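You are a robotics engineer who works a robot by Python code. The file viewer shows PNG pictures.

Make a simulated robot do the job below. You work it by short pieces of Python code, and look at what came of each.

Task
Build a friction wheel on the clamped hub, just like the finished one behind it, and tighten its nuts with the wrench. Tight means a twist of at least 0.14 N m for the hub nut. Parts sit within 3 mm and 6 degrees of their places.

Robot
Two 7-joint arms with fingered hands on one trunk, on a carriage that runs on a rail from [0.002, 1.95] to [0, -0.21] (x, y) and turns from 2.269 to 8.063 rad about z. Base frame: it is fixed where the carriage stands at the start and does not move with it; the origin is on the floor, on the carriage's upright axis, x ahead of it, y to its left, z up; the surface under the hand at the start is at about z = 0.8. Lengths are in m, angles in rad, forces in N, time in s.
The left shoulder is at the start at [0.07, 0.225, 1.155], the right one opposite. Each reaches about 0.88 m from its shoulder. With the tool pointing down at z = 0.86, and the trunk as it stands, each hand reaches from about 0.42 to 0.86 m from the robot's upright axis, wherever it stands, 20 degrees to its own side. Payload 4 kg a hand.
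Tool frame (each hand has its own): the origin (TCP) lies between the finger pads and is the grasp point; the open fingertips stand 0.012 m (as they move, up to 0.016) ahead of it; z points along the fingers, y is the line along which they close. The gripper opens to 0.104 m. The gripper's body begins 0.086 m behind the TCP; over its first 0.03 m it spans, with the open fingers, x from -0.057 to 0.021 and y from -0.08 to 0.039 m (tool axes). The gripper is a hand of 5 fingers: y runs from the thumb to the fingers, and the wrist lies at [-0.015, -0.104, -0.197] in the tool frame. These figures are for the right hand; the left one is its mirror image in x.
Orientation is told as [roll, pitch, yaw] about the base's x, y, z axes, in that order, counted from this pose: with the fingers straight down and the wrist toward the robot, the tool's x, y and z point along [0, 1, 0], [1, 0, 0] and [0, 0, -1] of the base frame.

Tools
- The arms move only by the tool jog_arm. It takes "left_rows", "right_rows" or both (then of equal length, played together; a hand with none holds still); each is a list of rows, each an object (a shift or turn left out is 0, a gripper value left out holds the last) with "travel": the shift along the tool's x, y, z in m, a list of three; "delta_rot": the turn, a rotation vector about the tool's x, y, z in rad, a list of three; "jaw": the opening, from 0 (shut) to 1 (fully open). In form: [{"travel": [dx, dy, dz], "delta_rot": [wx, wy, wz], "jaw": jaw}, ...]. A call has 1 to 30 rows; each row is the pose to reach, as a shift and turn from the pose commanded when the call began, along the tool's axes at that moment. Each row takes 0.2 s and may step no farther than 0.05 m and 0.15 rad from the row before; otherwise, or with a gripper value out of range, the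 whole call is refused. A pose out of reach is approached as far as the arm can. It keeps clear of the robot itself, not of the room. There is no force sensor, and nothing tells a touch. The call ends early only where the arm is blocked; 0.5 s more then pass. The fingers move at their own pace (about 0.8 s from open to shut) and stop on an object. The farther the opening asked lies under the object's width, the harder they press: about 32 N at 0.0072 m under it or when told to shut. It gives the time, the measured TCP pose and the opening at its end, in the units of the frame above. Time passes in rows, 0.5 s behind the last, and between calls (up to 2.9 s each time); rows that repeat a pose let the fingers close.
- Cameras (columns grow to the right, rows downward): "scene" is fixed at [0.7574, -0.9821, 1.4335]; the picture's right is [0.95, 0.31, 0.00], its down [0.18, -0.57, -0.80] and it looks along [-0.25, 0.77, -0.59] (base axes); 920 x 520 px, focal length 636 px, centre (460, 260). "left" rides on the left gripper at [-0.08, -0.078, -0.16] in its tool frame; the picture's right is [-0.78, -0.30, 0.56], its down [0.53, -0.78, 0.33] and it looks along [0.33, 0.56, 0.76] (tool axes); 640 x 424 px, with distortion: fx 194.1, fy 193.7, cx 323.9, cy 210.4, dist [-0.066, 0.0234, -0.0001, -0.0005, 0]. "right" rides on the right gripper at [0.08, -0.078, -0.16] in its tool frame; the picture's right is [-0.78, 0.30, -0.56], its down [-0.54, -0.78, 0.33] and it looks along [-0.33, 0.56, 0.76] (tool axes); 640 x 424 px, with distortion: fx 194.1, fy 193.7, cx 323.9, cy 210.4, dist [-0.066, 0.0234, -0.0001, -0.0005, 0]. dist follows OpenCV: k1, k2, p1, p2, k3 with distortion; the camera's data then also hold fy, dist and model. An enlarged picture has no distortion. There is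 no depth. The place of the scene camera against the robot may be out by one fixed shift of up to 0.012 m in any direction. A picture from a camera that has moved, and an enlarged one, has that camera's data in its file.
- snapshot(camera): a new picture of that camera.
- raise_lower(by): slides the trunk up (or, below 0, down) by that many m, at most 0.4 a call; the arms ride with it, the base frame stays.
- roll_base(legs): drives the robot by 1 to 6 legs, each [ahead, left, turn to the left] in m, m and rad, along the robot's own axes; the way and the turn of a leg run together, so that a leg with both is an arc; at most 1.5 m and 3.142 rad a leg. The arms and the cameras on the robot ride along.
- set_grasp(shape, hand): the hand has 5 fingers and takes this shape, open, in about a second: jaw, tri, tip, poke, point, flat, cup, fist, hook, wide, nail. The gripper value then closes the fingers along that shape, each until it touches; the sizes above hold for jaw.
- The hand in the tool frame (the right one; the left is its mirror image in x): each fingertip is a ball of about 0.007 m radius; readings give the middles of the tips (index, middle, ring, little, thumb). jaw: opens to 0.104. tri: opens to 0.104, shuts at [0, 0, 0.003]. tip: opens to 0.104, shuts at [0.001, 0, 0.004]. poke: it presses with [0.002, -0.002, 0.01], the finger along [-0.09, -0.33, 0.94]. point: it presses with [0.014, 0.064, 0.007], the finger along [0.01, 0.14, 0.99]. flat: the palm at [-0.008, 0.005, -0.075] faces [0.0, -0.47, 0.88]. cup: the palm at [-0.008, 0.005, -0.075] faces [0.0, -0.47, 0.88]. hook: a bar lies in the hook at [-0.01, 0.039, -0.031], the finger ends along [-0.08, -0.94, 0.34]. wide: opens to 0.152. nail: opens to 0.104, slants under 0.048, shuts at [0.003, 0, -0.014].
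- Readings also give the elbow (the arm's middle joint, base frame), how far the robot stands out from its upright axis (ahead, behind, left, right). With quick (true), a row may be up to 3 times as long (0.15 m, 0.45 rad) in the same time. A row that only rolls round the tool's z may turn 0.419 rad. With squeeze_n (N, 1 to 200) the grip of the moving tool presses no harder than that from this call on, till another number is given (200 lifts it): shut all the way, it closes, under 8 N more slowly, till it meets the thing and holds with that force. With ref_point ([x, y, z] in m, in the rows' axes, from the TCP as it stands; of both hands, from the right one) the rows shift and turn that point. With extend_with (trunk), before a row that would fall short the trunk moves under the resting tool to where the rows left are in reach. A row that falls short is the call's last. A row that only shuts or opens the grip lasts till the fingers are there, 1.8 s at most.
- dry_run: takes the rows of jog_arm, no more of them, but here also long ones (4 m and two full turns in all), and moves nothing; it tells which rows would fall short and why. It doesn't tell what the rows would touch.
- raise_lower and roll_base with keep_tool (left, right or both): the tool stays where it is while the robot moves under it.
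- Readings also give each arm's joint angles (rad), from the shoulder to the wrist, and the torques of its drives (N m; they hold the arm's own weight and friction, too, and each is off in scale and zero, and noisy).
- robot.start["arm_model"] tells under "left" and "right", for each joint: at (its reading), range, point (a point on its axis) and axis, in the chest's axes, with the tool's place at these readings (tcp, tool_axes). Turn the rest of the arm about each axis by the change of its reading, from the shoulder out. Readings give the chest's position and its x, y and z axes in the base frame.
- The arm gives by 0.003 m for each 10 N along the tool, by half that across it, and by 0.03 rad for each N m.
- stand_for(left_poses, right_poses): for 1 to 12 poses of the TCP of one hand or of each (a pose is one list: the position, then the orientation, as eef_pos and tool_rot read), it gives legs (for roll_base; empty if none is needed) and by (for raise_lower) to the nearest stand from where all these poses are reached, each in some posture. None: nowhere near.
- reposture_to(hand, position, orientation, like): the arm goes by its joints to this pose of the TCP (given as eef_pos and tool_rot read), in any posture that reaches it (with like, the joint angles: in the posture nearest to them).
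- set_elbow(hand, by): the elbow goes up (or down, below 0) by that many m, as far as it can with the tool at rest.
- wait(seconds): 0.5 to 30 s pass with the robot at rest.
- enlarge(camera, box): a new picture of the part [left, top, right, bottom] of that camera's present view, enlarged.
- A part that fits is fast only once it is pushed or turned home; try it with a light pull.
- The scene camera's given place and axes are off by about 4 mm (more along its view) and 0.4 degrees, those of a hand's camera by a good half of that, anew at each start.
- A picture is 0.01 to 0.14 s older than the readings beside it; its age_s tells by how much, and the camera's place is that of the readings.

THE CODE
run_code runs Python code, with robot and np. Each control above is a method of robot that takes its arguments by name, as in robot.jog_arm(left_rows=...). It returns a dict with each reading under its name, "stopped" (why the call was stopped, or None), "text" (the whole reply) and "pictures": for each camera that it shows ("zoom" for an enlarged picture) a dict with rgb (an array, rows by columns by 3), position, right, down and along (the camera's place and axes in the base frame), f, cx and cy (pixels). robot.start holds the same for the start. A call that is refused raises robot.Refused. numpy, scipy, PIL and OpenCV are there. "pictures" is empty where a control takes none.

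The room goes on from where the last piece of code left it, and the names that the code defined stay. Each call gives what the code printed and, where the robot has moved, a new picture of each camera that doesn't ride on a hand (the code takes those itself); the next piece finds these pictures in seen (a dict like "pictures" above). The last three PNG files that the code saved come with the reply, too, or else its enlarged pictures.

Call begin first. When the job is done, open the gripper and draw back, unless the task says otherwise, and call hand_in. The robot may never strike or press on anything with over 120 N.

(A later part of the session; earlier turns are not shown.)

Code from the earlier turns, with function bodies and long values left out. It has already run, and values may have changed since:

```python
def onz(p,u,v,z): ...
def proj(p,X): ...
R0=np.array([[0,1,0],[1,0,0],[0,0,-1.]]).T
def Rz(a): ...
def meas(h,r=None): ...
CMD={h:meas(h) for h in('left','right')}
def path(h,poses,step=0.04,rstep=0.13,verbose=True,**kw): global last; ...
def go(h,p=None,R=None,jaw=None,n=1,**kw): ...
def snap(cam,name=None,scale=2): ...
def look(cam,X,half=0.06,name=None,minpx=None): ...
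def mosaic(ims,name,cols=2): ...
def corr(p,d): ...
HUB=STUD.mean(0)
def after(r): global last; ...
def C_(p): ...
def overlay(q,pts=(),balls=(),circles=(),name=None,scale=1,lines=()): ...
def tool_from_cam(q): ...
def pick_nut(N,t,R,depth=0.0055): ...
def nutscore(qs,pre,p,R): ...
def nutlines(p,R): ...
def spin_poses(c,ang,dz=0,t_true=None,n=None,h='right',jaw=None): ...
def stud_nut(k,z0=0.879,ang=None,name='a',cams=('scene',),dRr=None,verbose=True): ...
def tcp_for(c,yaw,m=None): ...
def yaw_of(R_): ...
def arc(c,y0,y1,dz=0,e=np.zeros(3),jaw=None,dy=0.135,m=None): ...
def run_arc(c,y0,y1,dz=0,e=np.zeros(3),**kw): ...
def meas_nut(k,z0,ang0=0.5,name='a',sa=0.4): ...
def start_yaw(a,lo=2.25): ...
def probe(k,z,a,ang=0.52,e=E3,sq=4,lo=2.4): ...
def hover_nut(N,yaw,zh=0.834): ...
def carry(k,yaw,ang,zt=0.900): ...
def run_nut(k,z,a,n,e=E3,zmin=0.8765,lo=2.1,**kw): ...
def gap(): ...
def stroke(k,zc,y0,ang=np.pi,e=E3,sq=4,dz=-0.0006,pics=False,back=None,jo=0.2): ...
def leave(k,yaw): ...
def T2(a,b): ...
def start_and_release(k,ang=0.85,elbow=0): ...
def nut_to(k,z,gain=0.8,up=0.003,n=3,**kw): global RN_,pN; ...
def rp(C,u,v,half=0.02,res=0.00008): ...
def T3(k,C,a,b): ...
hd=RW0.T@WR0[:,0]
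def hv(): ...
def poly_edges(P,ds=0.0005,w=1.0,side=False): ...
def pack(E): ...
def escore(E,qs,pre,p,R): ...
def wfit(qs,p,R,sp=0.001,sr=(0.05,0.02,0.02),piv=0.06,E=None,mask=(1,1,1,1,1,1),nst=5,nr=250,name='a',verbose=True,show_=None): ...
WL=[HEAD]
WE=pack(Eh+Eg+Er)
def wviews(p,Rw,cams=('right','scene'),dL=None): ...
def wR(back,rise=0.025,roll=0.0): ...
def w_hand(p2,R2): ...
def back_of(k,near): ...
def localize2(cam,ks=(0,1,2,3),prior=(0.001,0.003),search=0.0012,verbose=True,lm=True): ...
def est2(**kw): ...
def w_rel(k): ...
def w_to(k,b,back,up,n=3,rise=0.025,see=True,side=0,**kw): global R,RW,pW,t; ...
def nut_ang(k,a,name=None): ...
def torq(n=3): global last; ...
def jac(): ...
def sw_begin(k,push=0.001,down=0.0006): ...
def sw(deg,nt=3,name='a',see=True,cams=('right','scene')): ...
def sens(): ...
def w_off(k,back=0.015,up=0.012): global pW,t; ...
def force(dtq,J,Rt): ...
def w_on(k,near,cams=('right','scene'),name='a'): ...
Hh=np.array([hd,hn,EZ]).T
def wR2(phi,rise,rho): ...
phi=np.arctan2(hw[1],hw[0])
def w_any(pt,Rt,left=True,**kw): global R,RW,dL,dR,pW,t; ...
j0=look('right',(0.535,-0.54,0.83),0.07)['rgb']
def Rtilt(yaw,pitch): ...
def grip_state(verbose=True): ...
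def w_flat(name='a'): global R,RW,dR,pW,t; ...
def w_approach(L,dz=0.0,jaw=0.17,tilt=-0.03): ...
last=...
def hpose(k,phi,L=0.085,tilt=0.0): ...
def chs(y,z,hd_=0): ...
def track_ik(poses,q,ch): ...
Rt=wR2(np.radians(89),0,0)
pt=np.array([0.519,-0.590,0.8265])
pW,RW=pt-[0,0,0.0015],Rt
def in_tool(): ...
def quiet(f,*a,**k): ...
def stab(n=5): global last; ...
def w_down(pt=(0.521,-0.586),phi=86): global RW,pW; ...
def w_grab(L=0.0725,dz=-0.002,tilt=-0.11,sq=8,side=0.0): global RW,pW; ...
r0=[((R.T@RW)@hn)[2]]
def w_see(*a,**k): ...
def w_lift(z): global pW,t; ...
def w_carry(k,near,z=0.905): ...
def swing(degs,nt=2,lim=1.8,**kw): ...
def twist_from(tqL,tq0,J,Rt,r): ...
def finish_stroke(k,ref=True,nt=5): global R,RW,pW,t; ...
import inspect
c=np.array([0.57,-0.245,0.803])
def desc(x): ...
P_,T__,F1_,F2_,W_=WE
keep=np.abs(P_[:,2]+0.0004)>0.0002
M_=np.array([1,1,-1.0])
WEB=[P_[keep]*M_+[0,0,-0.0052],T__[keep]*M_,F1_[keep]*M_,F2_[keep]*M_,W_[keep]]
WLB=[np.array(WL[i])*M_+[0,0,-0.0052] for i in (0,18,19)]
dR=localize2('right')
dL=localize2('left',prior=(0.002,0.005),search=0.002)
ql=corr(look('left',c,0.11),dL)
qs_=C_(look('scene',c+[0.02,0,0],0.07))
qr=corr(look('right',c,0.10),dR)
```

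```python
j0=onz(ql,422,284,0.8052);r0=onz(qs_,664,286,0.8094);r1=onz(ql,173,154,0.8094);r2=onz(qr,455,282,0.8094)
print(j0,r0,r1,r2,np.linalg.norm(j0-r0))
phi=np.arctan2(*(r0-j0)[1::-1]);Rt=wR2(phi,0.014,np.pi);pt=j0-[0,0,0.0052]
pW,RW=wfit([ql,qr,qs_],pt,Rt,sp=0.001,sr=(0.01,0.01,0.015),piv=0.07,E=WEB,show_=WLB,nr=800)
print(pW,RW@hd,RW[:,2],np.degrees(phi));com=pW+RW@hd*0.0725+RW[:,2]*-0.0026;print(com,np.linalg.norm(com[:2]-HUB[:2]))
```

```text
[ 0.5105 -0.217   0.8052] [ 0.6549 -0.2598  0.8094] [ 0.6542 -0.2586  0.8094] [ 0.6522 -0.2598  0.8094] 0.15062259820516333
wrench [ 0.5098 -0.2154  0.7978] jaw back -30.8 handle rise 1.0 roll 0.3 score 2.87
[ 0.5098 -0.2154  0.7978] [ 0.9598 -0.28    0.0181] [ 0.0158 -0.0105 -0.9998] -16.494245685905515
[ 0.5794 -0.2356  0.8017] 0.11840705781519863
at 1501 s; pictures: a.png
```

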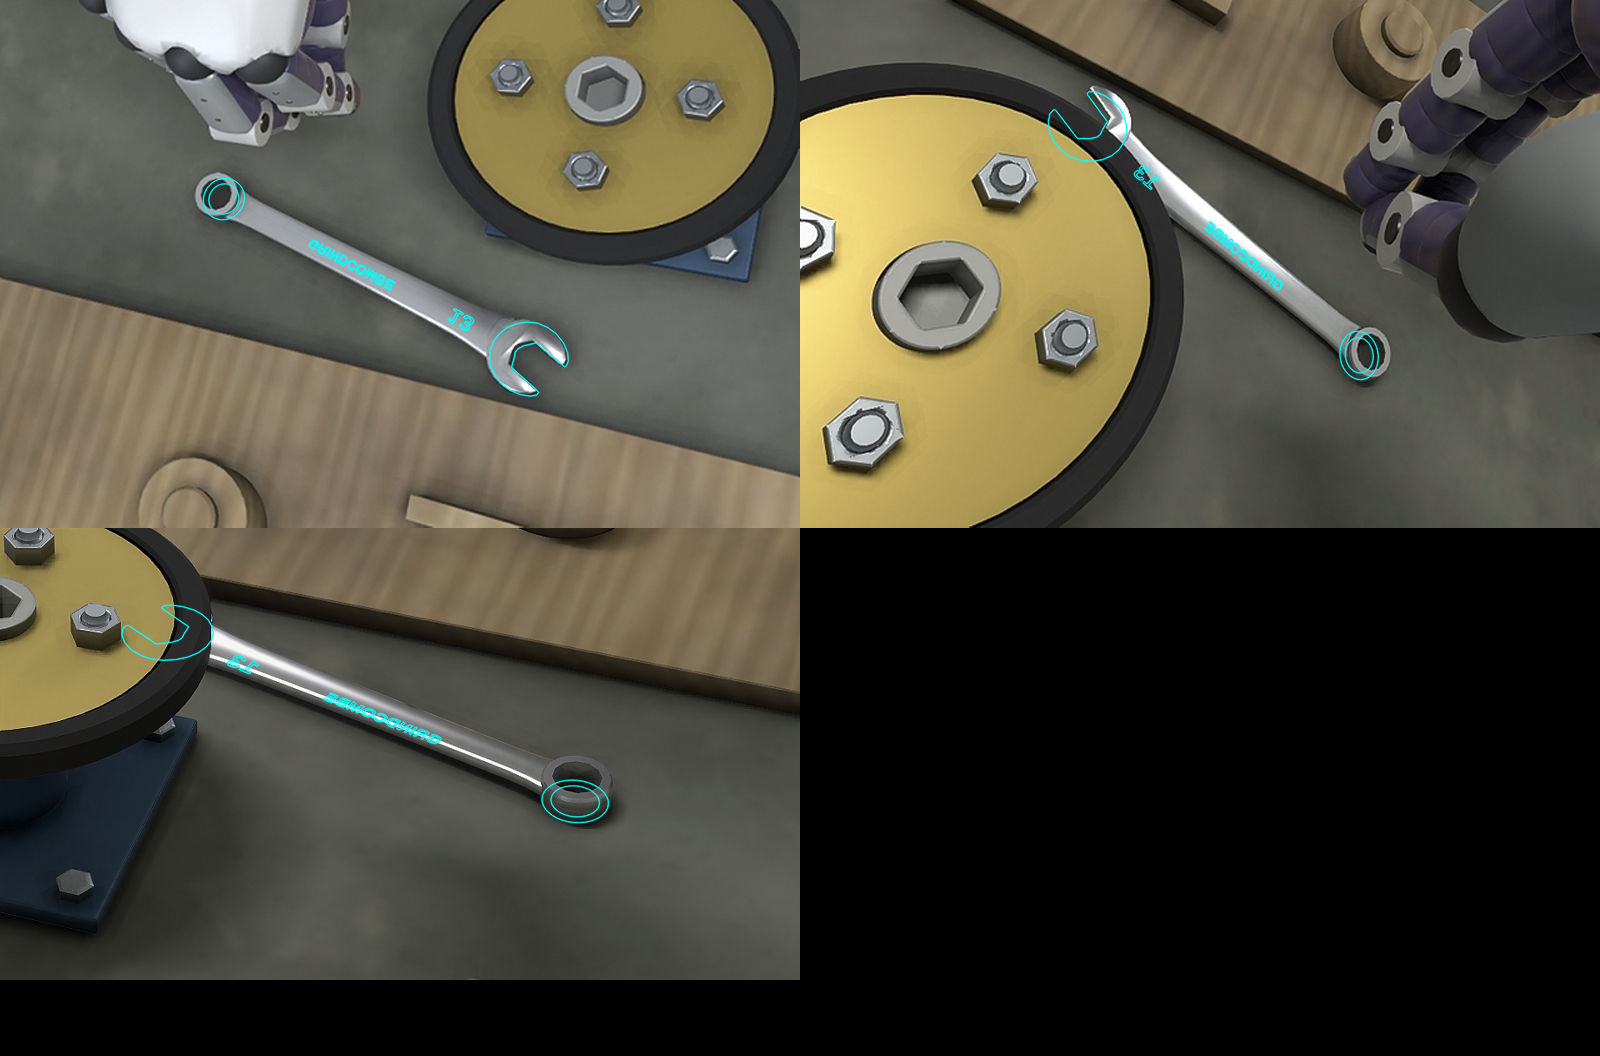

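```python
PHI=np.arctan2(*(RW@hd)[1::-1]);hw=np.array([np.cos(PHI),np.sin(PHI),0]);J0=np.r_[pW[:2],0.8]
G=J0+hw*0.110;print(G,np.degrees(PHI))
path('right',[(G+[0,0,0.15],R0(PHI+np.pi/2) if callable(R0) else Rz(PHI+np.pi/2)@R0,None,4)])
after(robot.set_grasp(shape='nail',hand='right'))
go('right',jaw=0.22,n=2)
print(last['right_fingertips'])
go('right',G+[0,0,0.025],n=6)
t,R,dR=est2()
T=t+np.array(last['right_fingertips'])@R.T;print(T[[0,1,4]],T[[0,4]].mean(0)-G)
q1=corr(look('right',G,0.06),dR);q2=C_(look('scene',G+[-0.02,0,0.03],0.07));q3=corr(look('left',G,0.1),dL)
mosaic([overlay(q,balls=[(x,0.007) for x in T[[0,1,4]]],lines=[pW+l@RW.T for l in WLB]) for q in (q1,q2,q3)],'a')
```

```text
[ 0.6154 -0.2462  0.8   ] -16.260515847651167
right t 1502.7 p [ 0.6158 -0.2473  0.9495] rpy [ 0.001 -0.003  1.289] open 0.0002 err mm [ 0.4 -1.1 -0.5] er [0.003 0.    0.002] q [1.274, 0.511, -1.504, 1.288, 1.731, -0.873, -0.663] 
right t 1506.0 p [ 0.6158 -0.2454  0.9508] rpy [ 0.003 -0.003  1.289] open 0.0225 err mm [-0.1 -0.2  0. ] er [0. 0. 0.] q [1.274, 0.51, -1.504, 1.286, 1.731, -0.874, -0.663] 
[[0.0028, 0.0194, -0.0136], [-0.009, -0.0037, -0.0468], [-0.0257, -0.0074, -0.0552], [-0.0362, -0.008, -0.0619], [0.0019, -0.0189, -0.0146]]
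right t 1507.6 p [ 0.6156 -0.247   0.824 ] rpy [ 0.003 -0.003  1.289] open 0.0227 err mm [ 0.2 -0.8 -1. ] er [0. 0. 0.] q [1.065, 0.389, -1.485, 1.018, 1.758, -0.759, -0.92] 
right nuts 1:0.35/0.05 2:0.32/0.06 d [-0.2 -0.2 -0.  -0.4  0.2  0.8]
  true-cmd mm [-0.8 -1.  -0.4] rot [ 0.002  0.002 -0.001]
[[ 0.6175 -0.2279  0.8368]
 [ 0.6225 -0.2536  0.8698]
 [ 0.6076 -0.2649  0.8376]] [-0.0029 -0.0002  0.0372]
at 1508 s; pictures: scene, a.png
```

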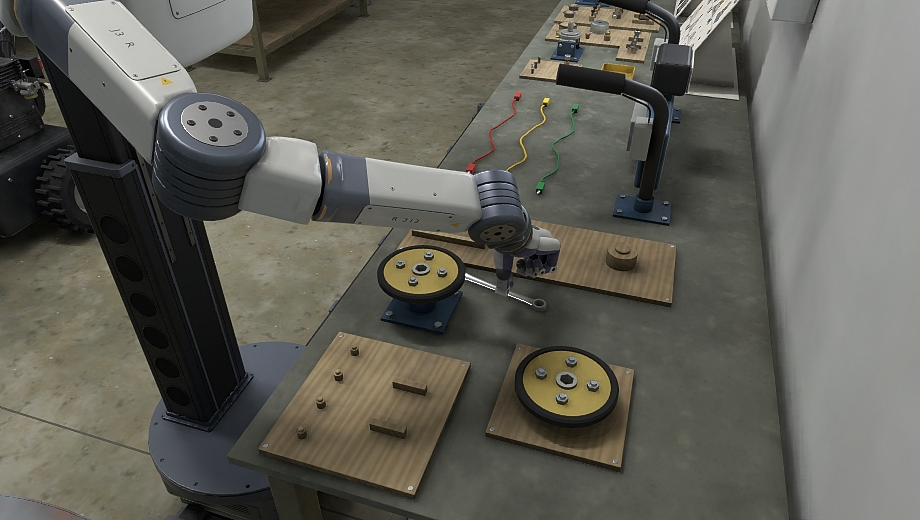

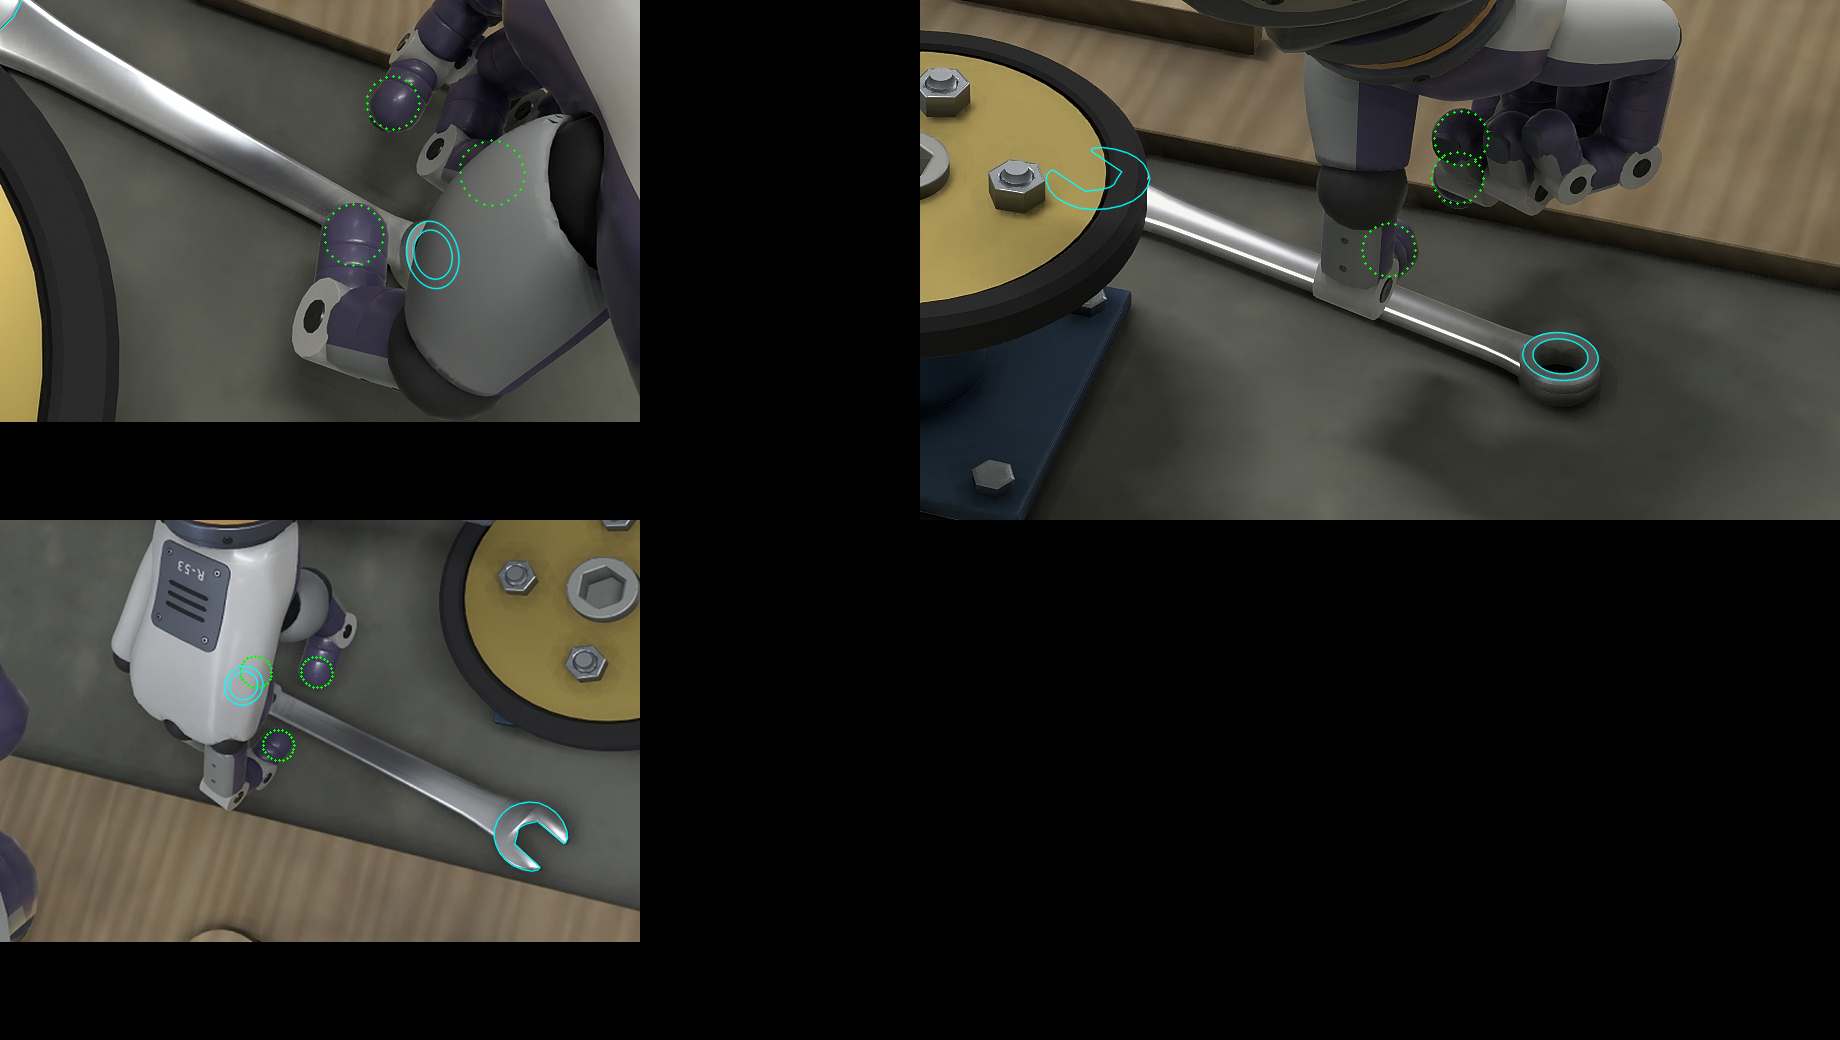

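```python
def tipsW(): return t+np.array(last['right_fingertips'])@R.T
m=tipsW()[[0,4]].mean(0);tc,Rc_=CMD['right'];g=tc+(np.r_[G[:2],0.8045]-m)
path('right',[(g+[0,0,0.012],Rc_,None,2),(g,Rc_,None,3)]);print(last['right_fingertips'])
path('right',[(g,Rc_,0.0,1)],squeeze_n=5);print(last['right_fingertips'])
q1=look('right',G,0.04)
path('right',[(g+[0,0,0.002],Rc_,None,1),(g+hw*0.035+[0,0,0.002],Rc_,None,7)]);print(last['right_fingertips'])
G2=G+hw*0.035
q2=look('right',G2,0.04);q3=look('scene',G2,0.05);q4=look('left',G2-hw*0.03,0.09)
mosaic([q1,q2,q3,q4],'a')
```

```text
right t 1509.1 p [ 0.6186 -0.2481  0.7931] rpy [ 0.001 -0.003  1.289] open 0.0228 err mm [ 0.3 -2.2  0.8] er [-0.001 -0.002 -0.   ] q [1.009, 0.328, -1.447, 0.885, 1.782, -0.754, -1.033] 
[[0.0028, 0.0194, -0.0136], [-0.009, -0.0037, -0.0468], [-0.0257, -0.0074, -0.0552], [-0.0362, -0.008, -0.0619], [0.0019, -0.0189, -0.0146]]
right t 1509.9 p [ 0.6188 -0.2476  0.7932] rpy [ 0.001 -0.004  1.289] open 0.0138 err mm [ 0.5 -1.7  0.9] er [ 0.    -0.002 -0.   ] q [1.009, 0.328, -1.447, 0.885, 1.782, -0.754, -1.033] 
[[0.0032, 0.0121, -0.0146], [-0.009, -0.0037, -0.0468], [-0.0257, -0.0074, -0.0552], [-0.0362, -0.008, -0.0619], [0.0018, -0.0135, -0.0152]]
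right t 1511.9 p [ 0.6509 -0.2567  0.7952] rpy [ 0.003 -0.003  1.289] open 0.0069 err mm [-1.  -1.   0.9] er [0. 0. 0.] q [1.028, 0.222, -1.367, 0.627, 1.847, -0.848, -1.215] 
[[0.0036, 0.008, -0.0126], [-0.0083, -0.0033, -0.0559], [-0.0248, -0.0054, -0.0642], [-0.0375, -0.0072, -0.0683], [0.0025, -0.0138, -0.0148]]
at 1512 s; pictures: scene, a.png
```

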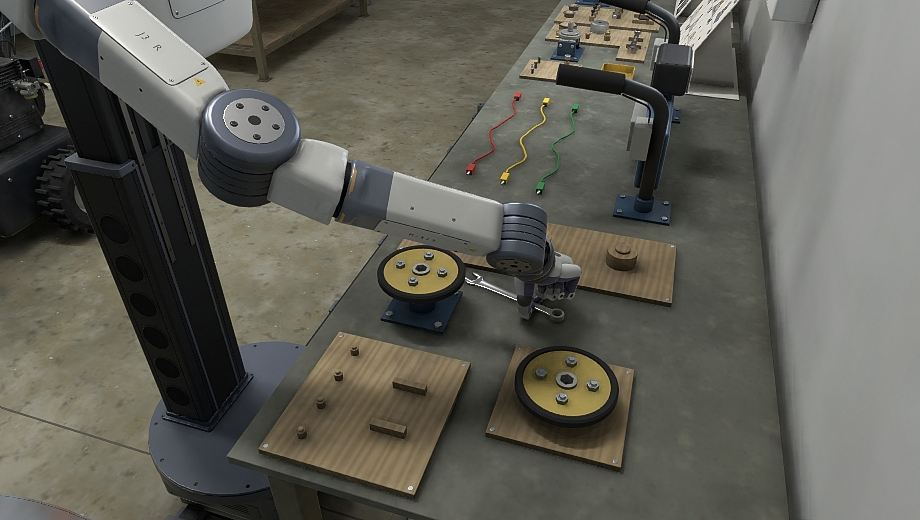

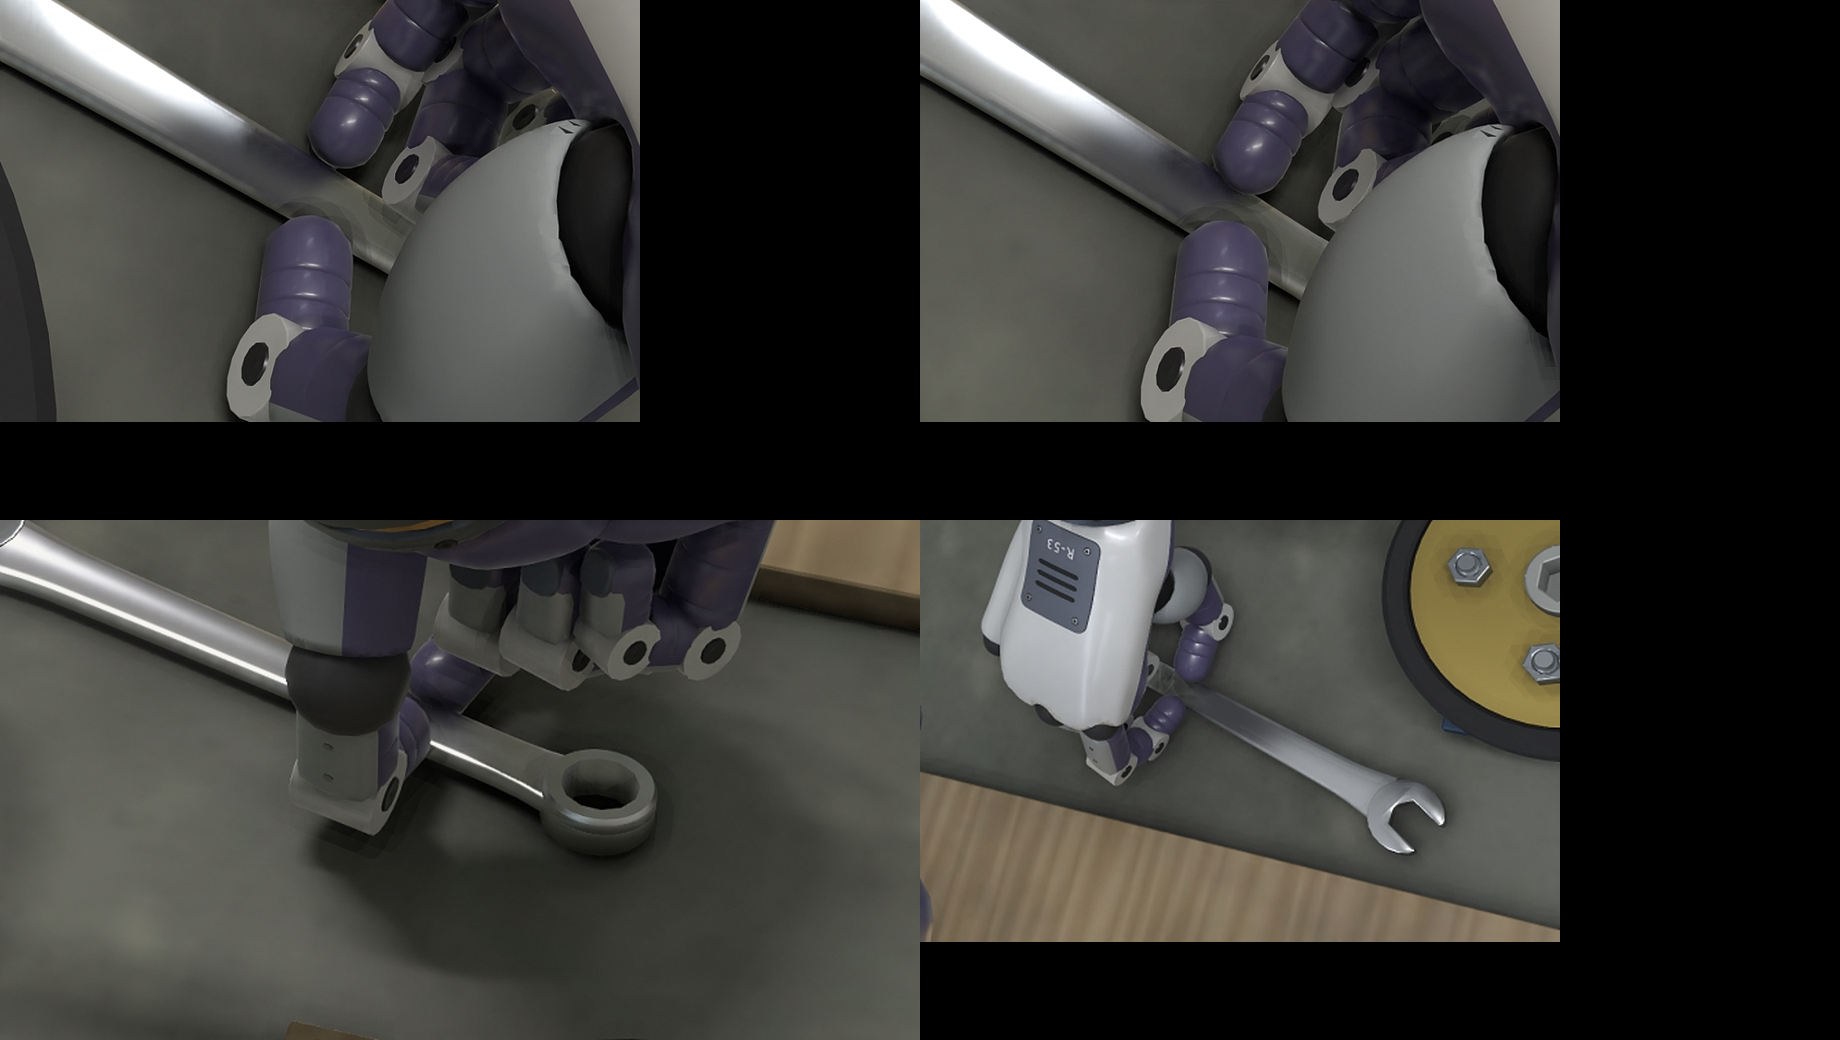

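```python
tc,Rc_=CMD['right'];path('right',[(tc,Rc_,0.22,2),(tc+[0,0,0.025],Rc_,None,3)],verbose=False)
path('right',[(tc+[0,0,0.025]-hw*0.0375,Rc_,None,4)])
t,R,dR=est2()
pt=pW+hw*0.035;c=pt+hw*0.07
qs=[corr(look('left',c,0.11),dL),corr(look('right',pt+hw*0.02,0.04),dR),C_(look('scene',c,0.065))]
pW,RW=wfit(qs,pt,RW,sp=0.002,sr=(0.01,0.01,0.03),piv=0.07,E=WEB,nr=1500,name=None)
T=tipsW();com=pW+RW@hd*0.0725+RW[:,2]*-0.0026;print(com,T[[0,4]].mean(0)-com)
mosaic([overlay(q,balls=[(x,0.007) for x in T[[0,4]]],lines=[pW+l@RW.T for l in WLB]) for q in qs],'a')
```

```text
right t 1515.3 p [ 0.6159 -0.2469  0.8195] rpy [ 0.001 -0.001  1.287] open 0.0242 err mm [-0.  -1.7  0.2] er [-0.002 -0.001 -0.002] q [1.058, 0.38, -1.489, 1.0, 1.763, -0.75, -0.932] 
right nuts 1:0.33/0.21 2:0.31/0.22 d [-0.3 -0.   0.2  1.6 -1.  -1.9]
  true-cmd mm [-1.3 -0.9 -0.9] rot [ 0.001  0.    -0.   ]
wrench [ 0.5413 -0.2238  0.798 ] jaw back -32.8 handle rise 0.7 roll 0.5 score 3.33
[ 0.6101 -0.2464  0.8015] [0.0022 0.0002 0.0308]
at 1515 s; pictures: scene, a.png
```

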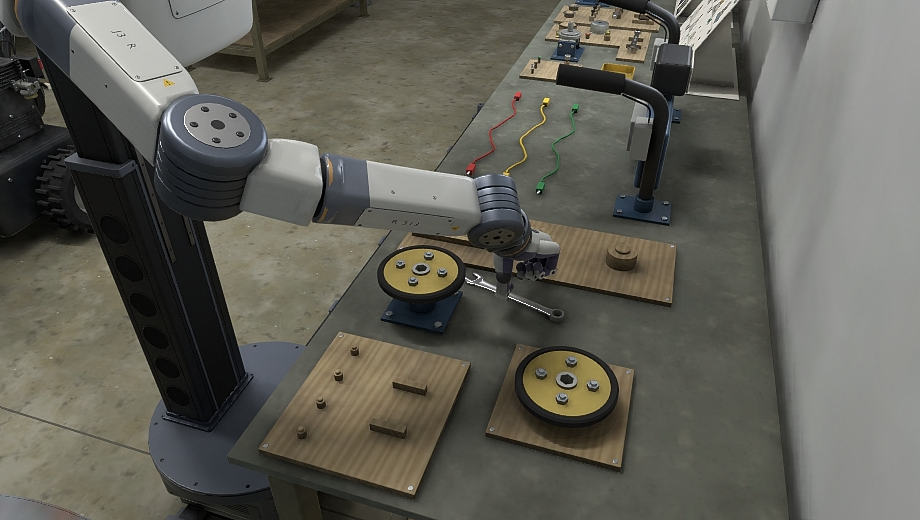

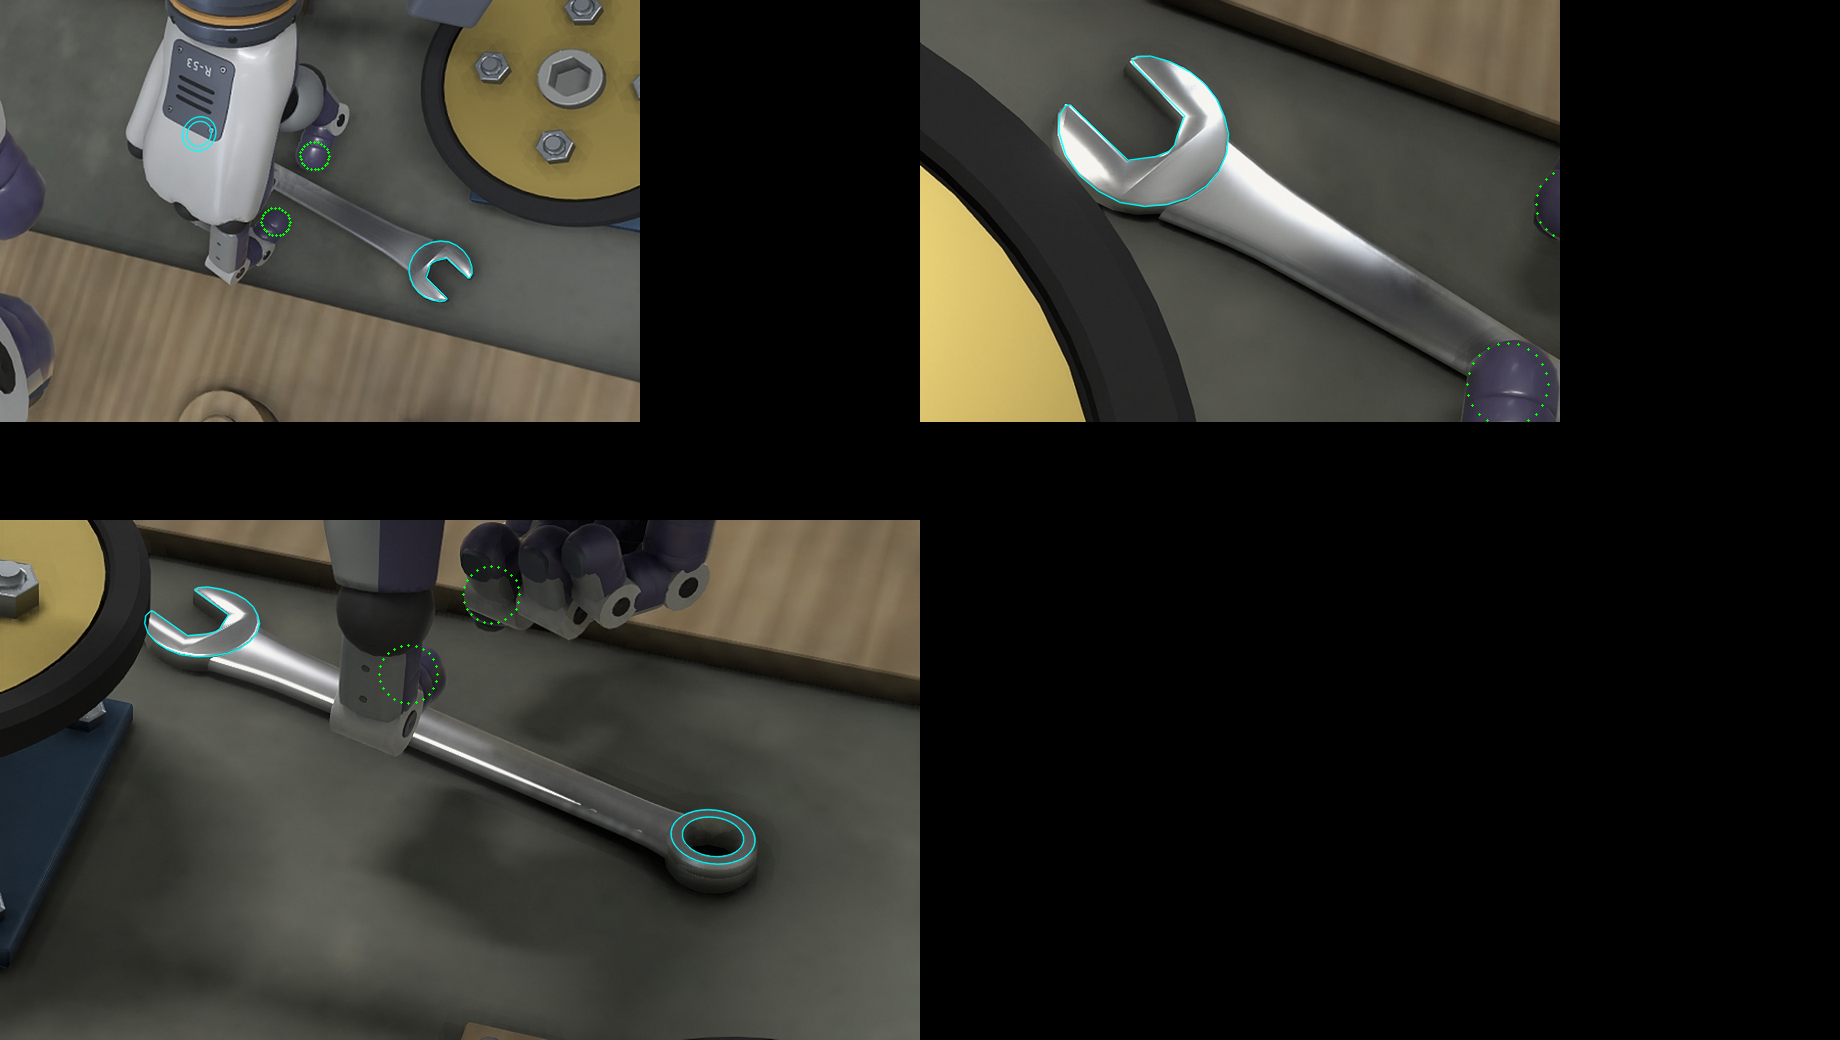

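```python
PHI=np.arctan2(*(RW@hd)[1::-1]);hw=np.array([np.cos(PHI),np.sin(PHI),0])
Rg=Rz(PHI+np.pi/2)@R0;F=np.array(last['right_fingertips'])[[0,4]].mean(0);tc,Rc_=CMD['right']
g=np.r_[com[:2],0.802]-Rg@F+(tc-t)
path('right',[(g+[0,0,0.02],Rg,None,2),(g+[0,0,0.007],Rg,None,3)],verbose=False)
for dz in (0.005,0.0035,0.002,0.001,0.0):
    path('right',[(g+[0,0,dz],Rg,None,1)],verbose=False)
    print(dz,np.round((meas('right')[0]-CMD['right'][0])*1000,1),last['right_joint torques'],np.array(last['right_fingertips'])[[0,4]].tolist())
t,R,dR=est2();print(tipsW()[[0,4]],tipsW()[[0,4]].mean(0)-com)
mosaic([look('right',com,0.035),look('scene',com,0.04)],'a')
```

```text
0.005 [-1.1 -1.3 -0.6] [17.25, 0.22, 7.08, 1.36, 0.6, 0.47, 0.01] [[0.0018, 0.0189, -0.015], [0.0027, -0.0202, -0.0156]]
0.0035 [-0.9 -1.1  0.4] [16.41, 0.36, 6.72, 1.38, 0.53, 0.31, -0.09] [[0.0018, 0.0189, -0.015], [0.0027, -0.0202, -0.0156]]
0.002 [-0.6 -1.5  1.8] [15.86, 0.73, 5.75, 0.98, 0.35, 0.14, -0.11] [[0.0018, 0.0189, -0.015], [0.0027, -0.0202, -0.0156]]
0.001 [0.5 0.6 2.3] [14.29, 2.45, 4.98, 0.68, 0.22, 0.01, -0.07] [[0.0033, 0.0175, -0.0139], [0.0027, -0.0202, -0.0156]]
0.0 [0.5 0.6 3.2] [13.38, 1.77, 4.65, 0.01, -0.03, -0.04, -0.16] [[0.0019, 0.0174, -0.0141], [0.0027, -0.0202, -0.0156]]
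right nuts 1:0.32/0.16 2:0.29/0.21 d [-0.3  0.5  0.3 -1.6  0.9  1.6]
  true-cmd mm [-0.2 -0.7  3. ] rot [ 0.001 -0.002 -0.006]
[[ 0.6173 -0.2292  0.8047]
 [ 0.6046 -0.2646  0.8062]] [ 0.0009 -0.0005  0.004 ]
at 1519 s; pictures: scene, a.png
```

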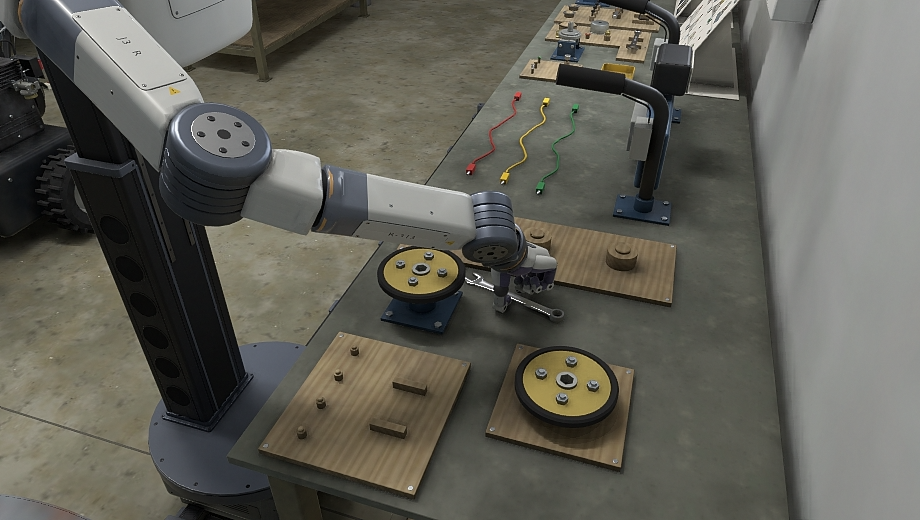

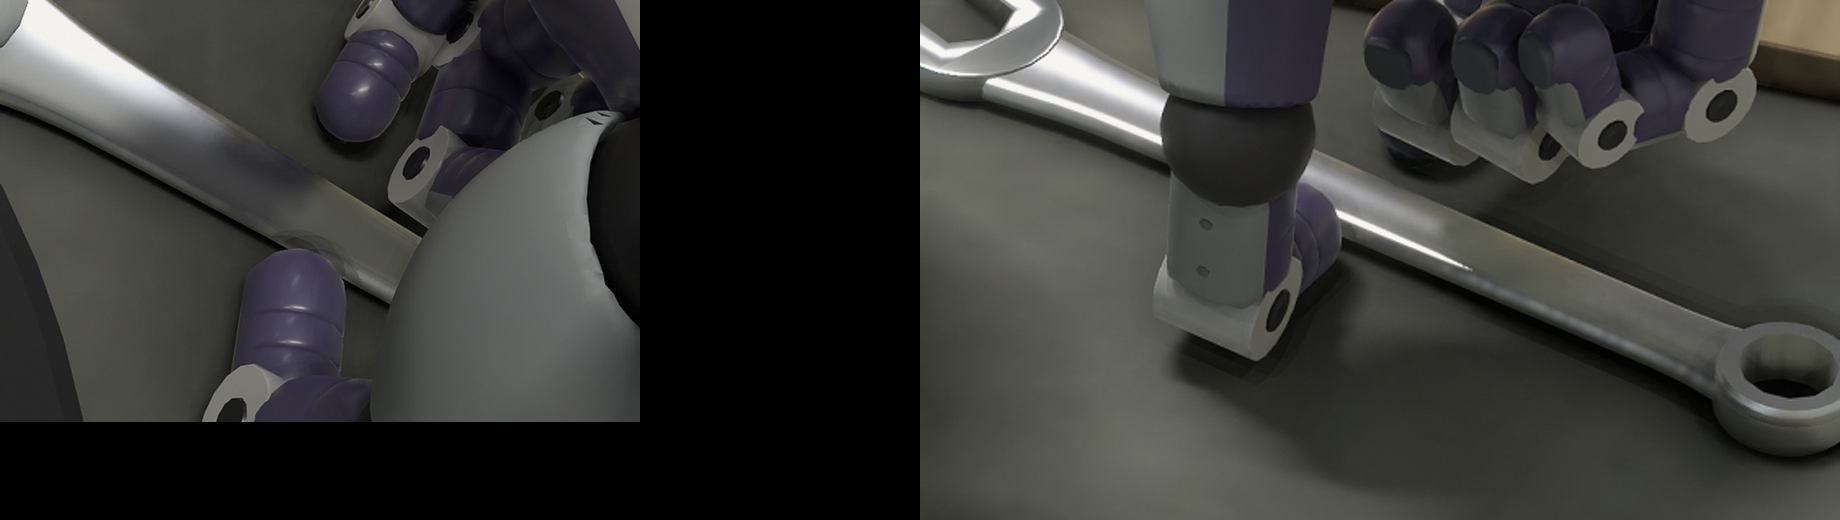

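```python
path('right',[(g+[0,0,0.0015],Rg,None,1),(g+[0,0,0.0015],Rg,0.0,1)],squeeze_n=5);print(np.array(last['right_fingertips'])[[0,4]].tolist())
q1=look('right',com,0.035)
path('right',[(g+[0,0,0.008],Rg,None,1),(g+[0,0,0.016],Rg,None,1)]);print(np.array(last['right_fingertips'])[[0,4]].tolist())
mosaic([q1,look('right',com+[0,0,0.012],0.035),look('scene',com,0.06)],'a')
```

```text
right t 1520.1 p [ 0.6142 -0.2451  0.7922] rpy [0.    0.001 1.25 ] open 0.0158 err mm [0.4 0.5 1.6] er [-0.001  0.    -0.003] q [1.014, 0.353, -1.48, 0.944, 1.744, -0.707, -0.939] 
[[0.0029, 0.0119, -0.0145], [0.0019, -0.0182, -0.0145]]
right t 1521.0 p [ 0.6126 -0.2476  0.8038] rpy [0.    0.005 1.251] open 0.006 err mm [-1.2 -2.  -1.3] er [-0.005  0.002 -0.002] q [1.047, 0.377, -1.518, 0.995, 1.749, -0.703, -0.895] 
[[0.0051, 0.0047, -0.0153], [0.0031, -0.0152, -0.0149]]
at 1521 s; pictures: scene, a.png
```

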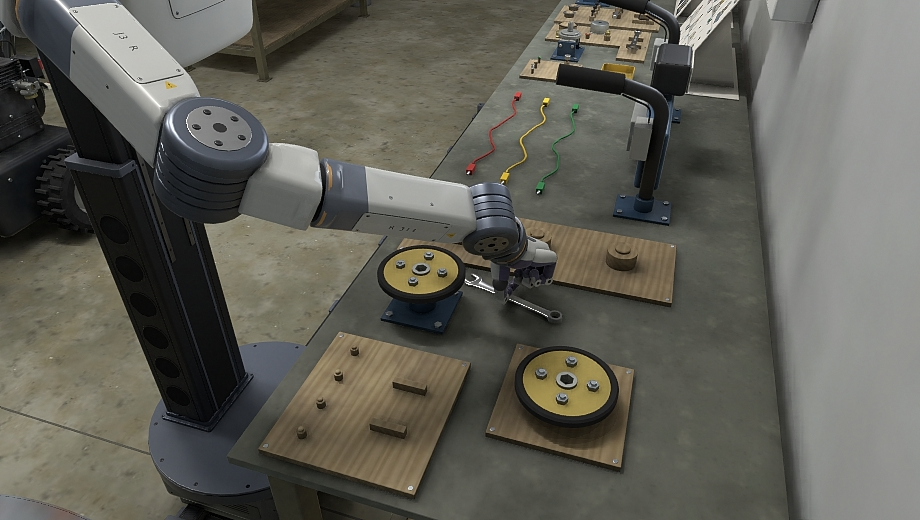

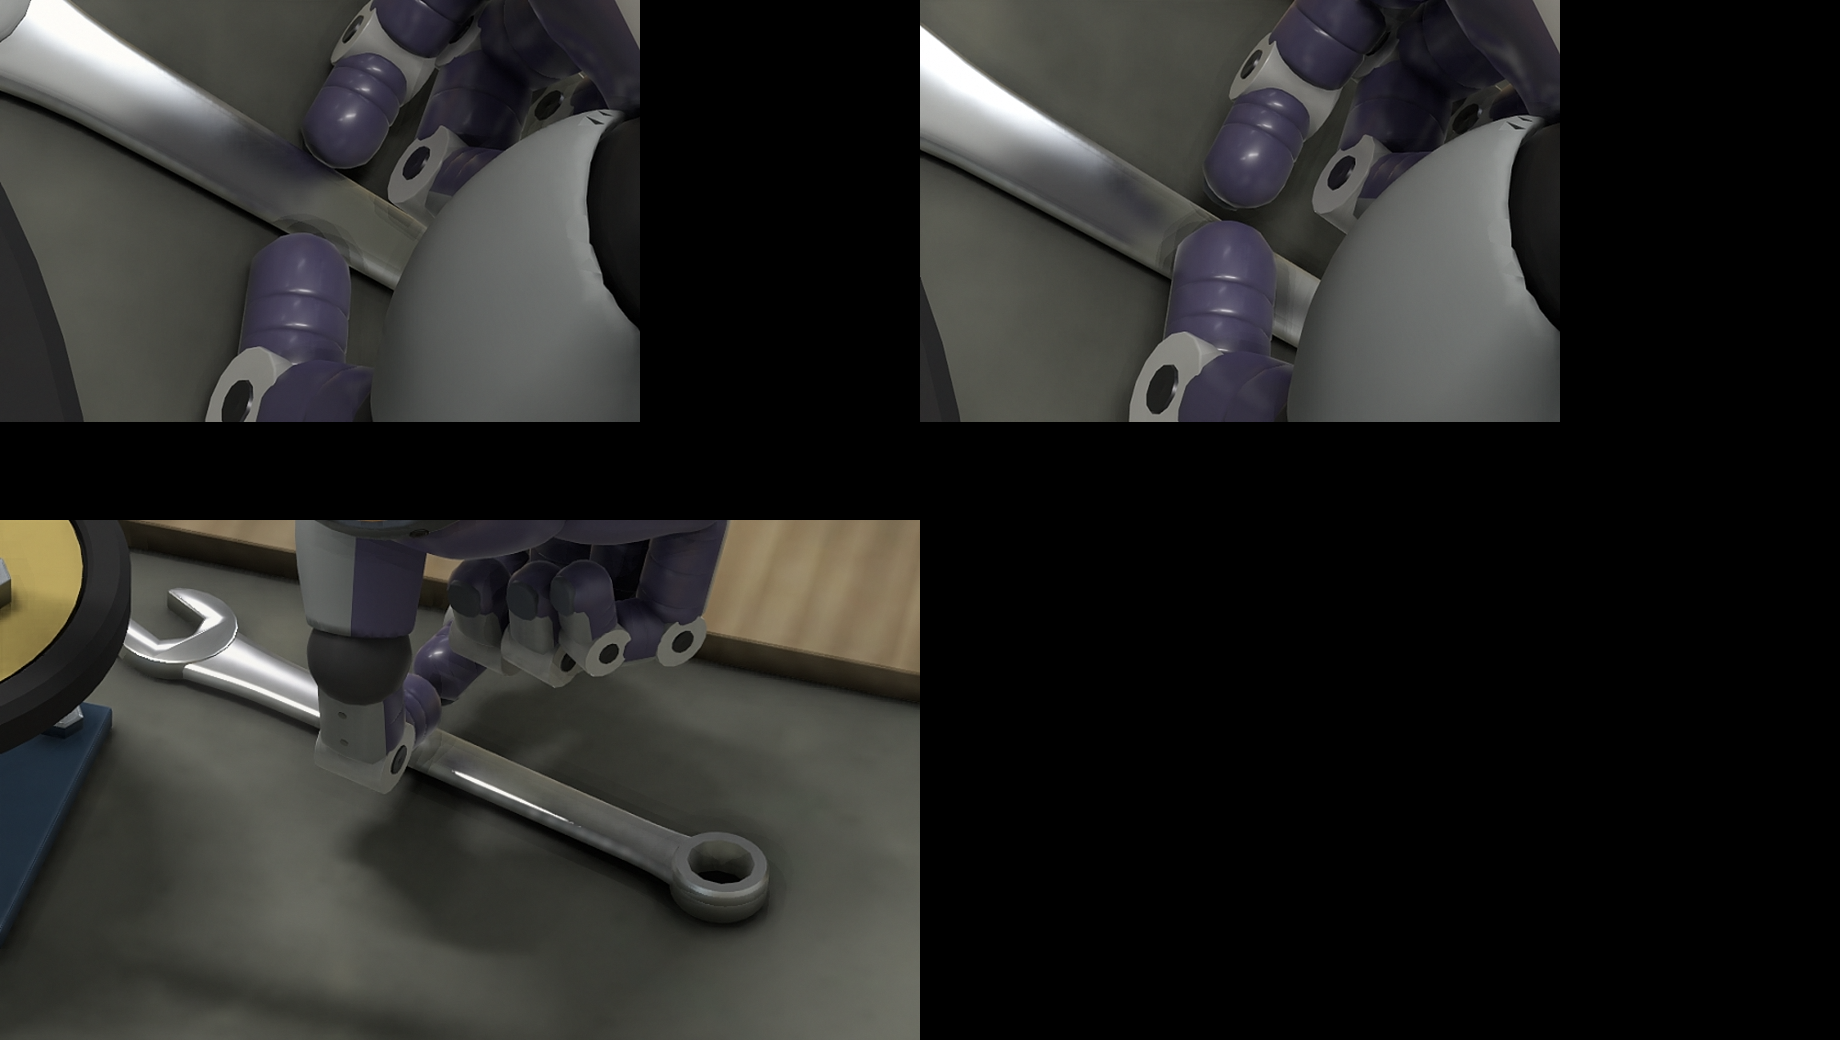

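```python
path('right',[(g+[0,0,0.016],Rg,0.2,2)],verbose=False)
def w_table(name=None):
    global t,R,dR,pW,RW,com
    t,R,dR=quiet(est2);hw=RW@hd;c=pW+hw*0.07
    qs=[corr(look('left',c,0.11),dL),corr(look('right',pW+hw*0.02,0.04),dR),C_(look('scene',c,0.065))]
    pW,RW=wfit(qs,pW,RW,sp=0.002,sr=(0.01,0.01,0.03),piv=0.07,E=WEB,nr=1500,name=None)
    T=tipsW();com=pW+RW@hd*0.0725+RW[:,2]*-0.0026;print('com',com,'tips in wrench frame',np.round((T[[0,4]]-com)@RW@Hh*1000,1).tolist())
    if name: mosaic([overlay(q,balls=[(x,0.007) for x in T[[0,4]]],lines=[pW+l@RW.T for l in WLB]) for q in qs],name)
w_table()
F=np.array(last['right_fingertips'])[[0,4]].mean(0);tc,Rc_=CMD['right']
g=np.r_[com[:2],0.8052]-Rg@F+(tc-t)
path('right',[(g+[0,0,0.004],Rg,None,2),(g,Rg,None,2)]);print(last['right_joint torques'],np.array(last['right_fingertips'])[[0,4]].tolist())
path('right',[(g,Rg,0.0,1)],squeeze_n=5);print(last['right_joint torques'],np.array(last['right_fingertips'])[[0,4]].tolist())
path('right',[(g,Rg,0.0,3)],squeeze_n=5);print(last['right_joint torques'],np.array(last['right_fingertips'])[[0,4]].tolist())
w_table()
mosaic([look('right',com,0.02),look('scene',com,0.02),look('left',com,0.025)],'a')
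```

```text
wrench [ 0.5399 -0.2276  0.7987] jaw back -33.4 handle rise 0.7 roll 0.7 score 2.96
com [ 0.6085 -0.251   0.8022] tips in wrench frame [[0.3, -21.0, -14.1], [0.4, 13.6, -14.8]]
right t 1522.9 p [ 0.6116 -0.2486  0.7932] rpy [0.    0.005 1.251] open 0.0208 err mm [-0.8  0.5 -0.4] er [-0.005  0.002 -0.002] q [1.025, 0.365, -1.503, 0.96, 1.758, -0.7, -0.934] 
[17.0, 0.34, 7.01, 1.38, 0.55, 0.28, -0.03] [[0.0029, 0.0166, -0.0141], [0.003, -0.018, -0.0151]]
right t 1524.3 p [ 0.6128 -0.2498  0.7931] rpy [-0.002  0.006  1.249] open 0.0085 err mm [ 0.4 -0.7 -0.5] er [-0.006 -0.    -0.004] q [1.025, 0.367, -1.504, 0.962, 1.758, -0.7, -0.932] 
[16.57, 1.04, 5.99, 1.48, 0.42, 0.06, 0.05] [[0.0039, 0.0101, -0.0139], [0.0035, -0.0138, -0.0152]]
right t 1525.0 p [ 0.6126 -0.2498  0.7933] rpy [-0.002  0.004  1.253] open 0.0083 err mm [ 0.2 -0.7 -0.3] er [-0.004 -0.001  0.   ] q [1.026, 0.367, -1.504, 0.962, 1.758, -0.7, -0.932] 
[16.39, 1.17, 5.79, 1.56, 0.41, 0.27, 0.0] [[0.003, 0.0105, -0.0128], [0.0033, -0.0131, -0.0162]]
wrench [ 0.5401 -0.2271  0.7988] jaw back -32.5 handle rise 0.7 roll 0.3 score 2.74
com [ 0.609  -0.2494  0.8022] tips in wrench frame [[0.3, -10.4, -2.5], [-0.2, 13.2, -5.9]]
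at 1525 s; pictures: scene, a.png
```

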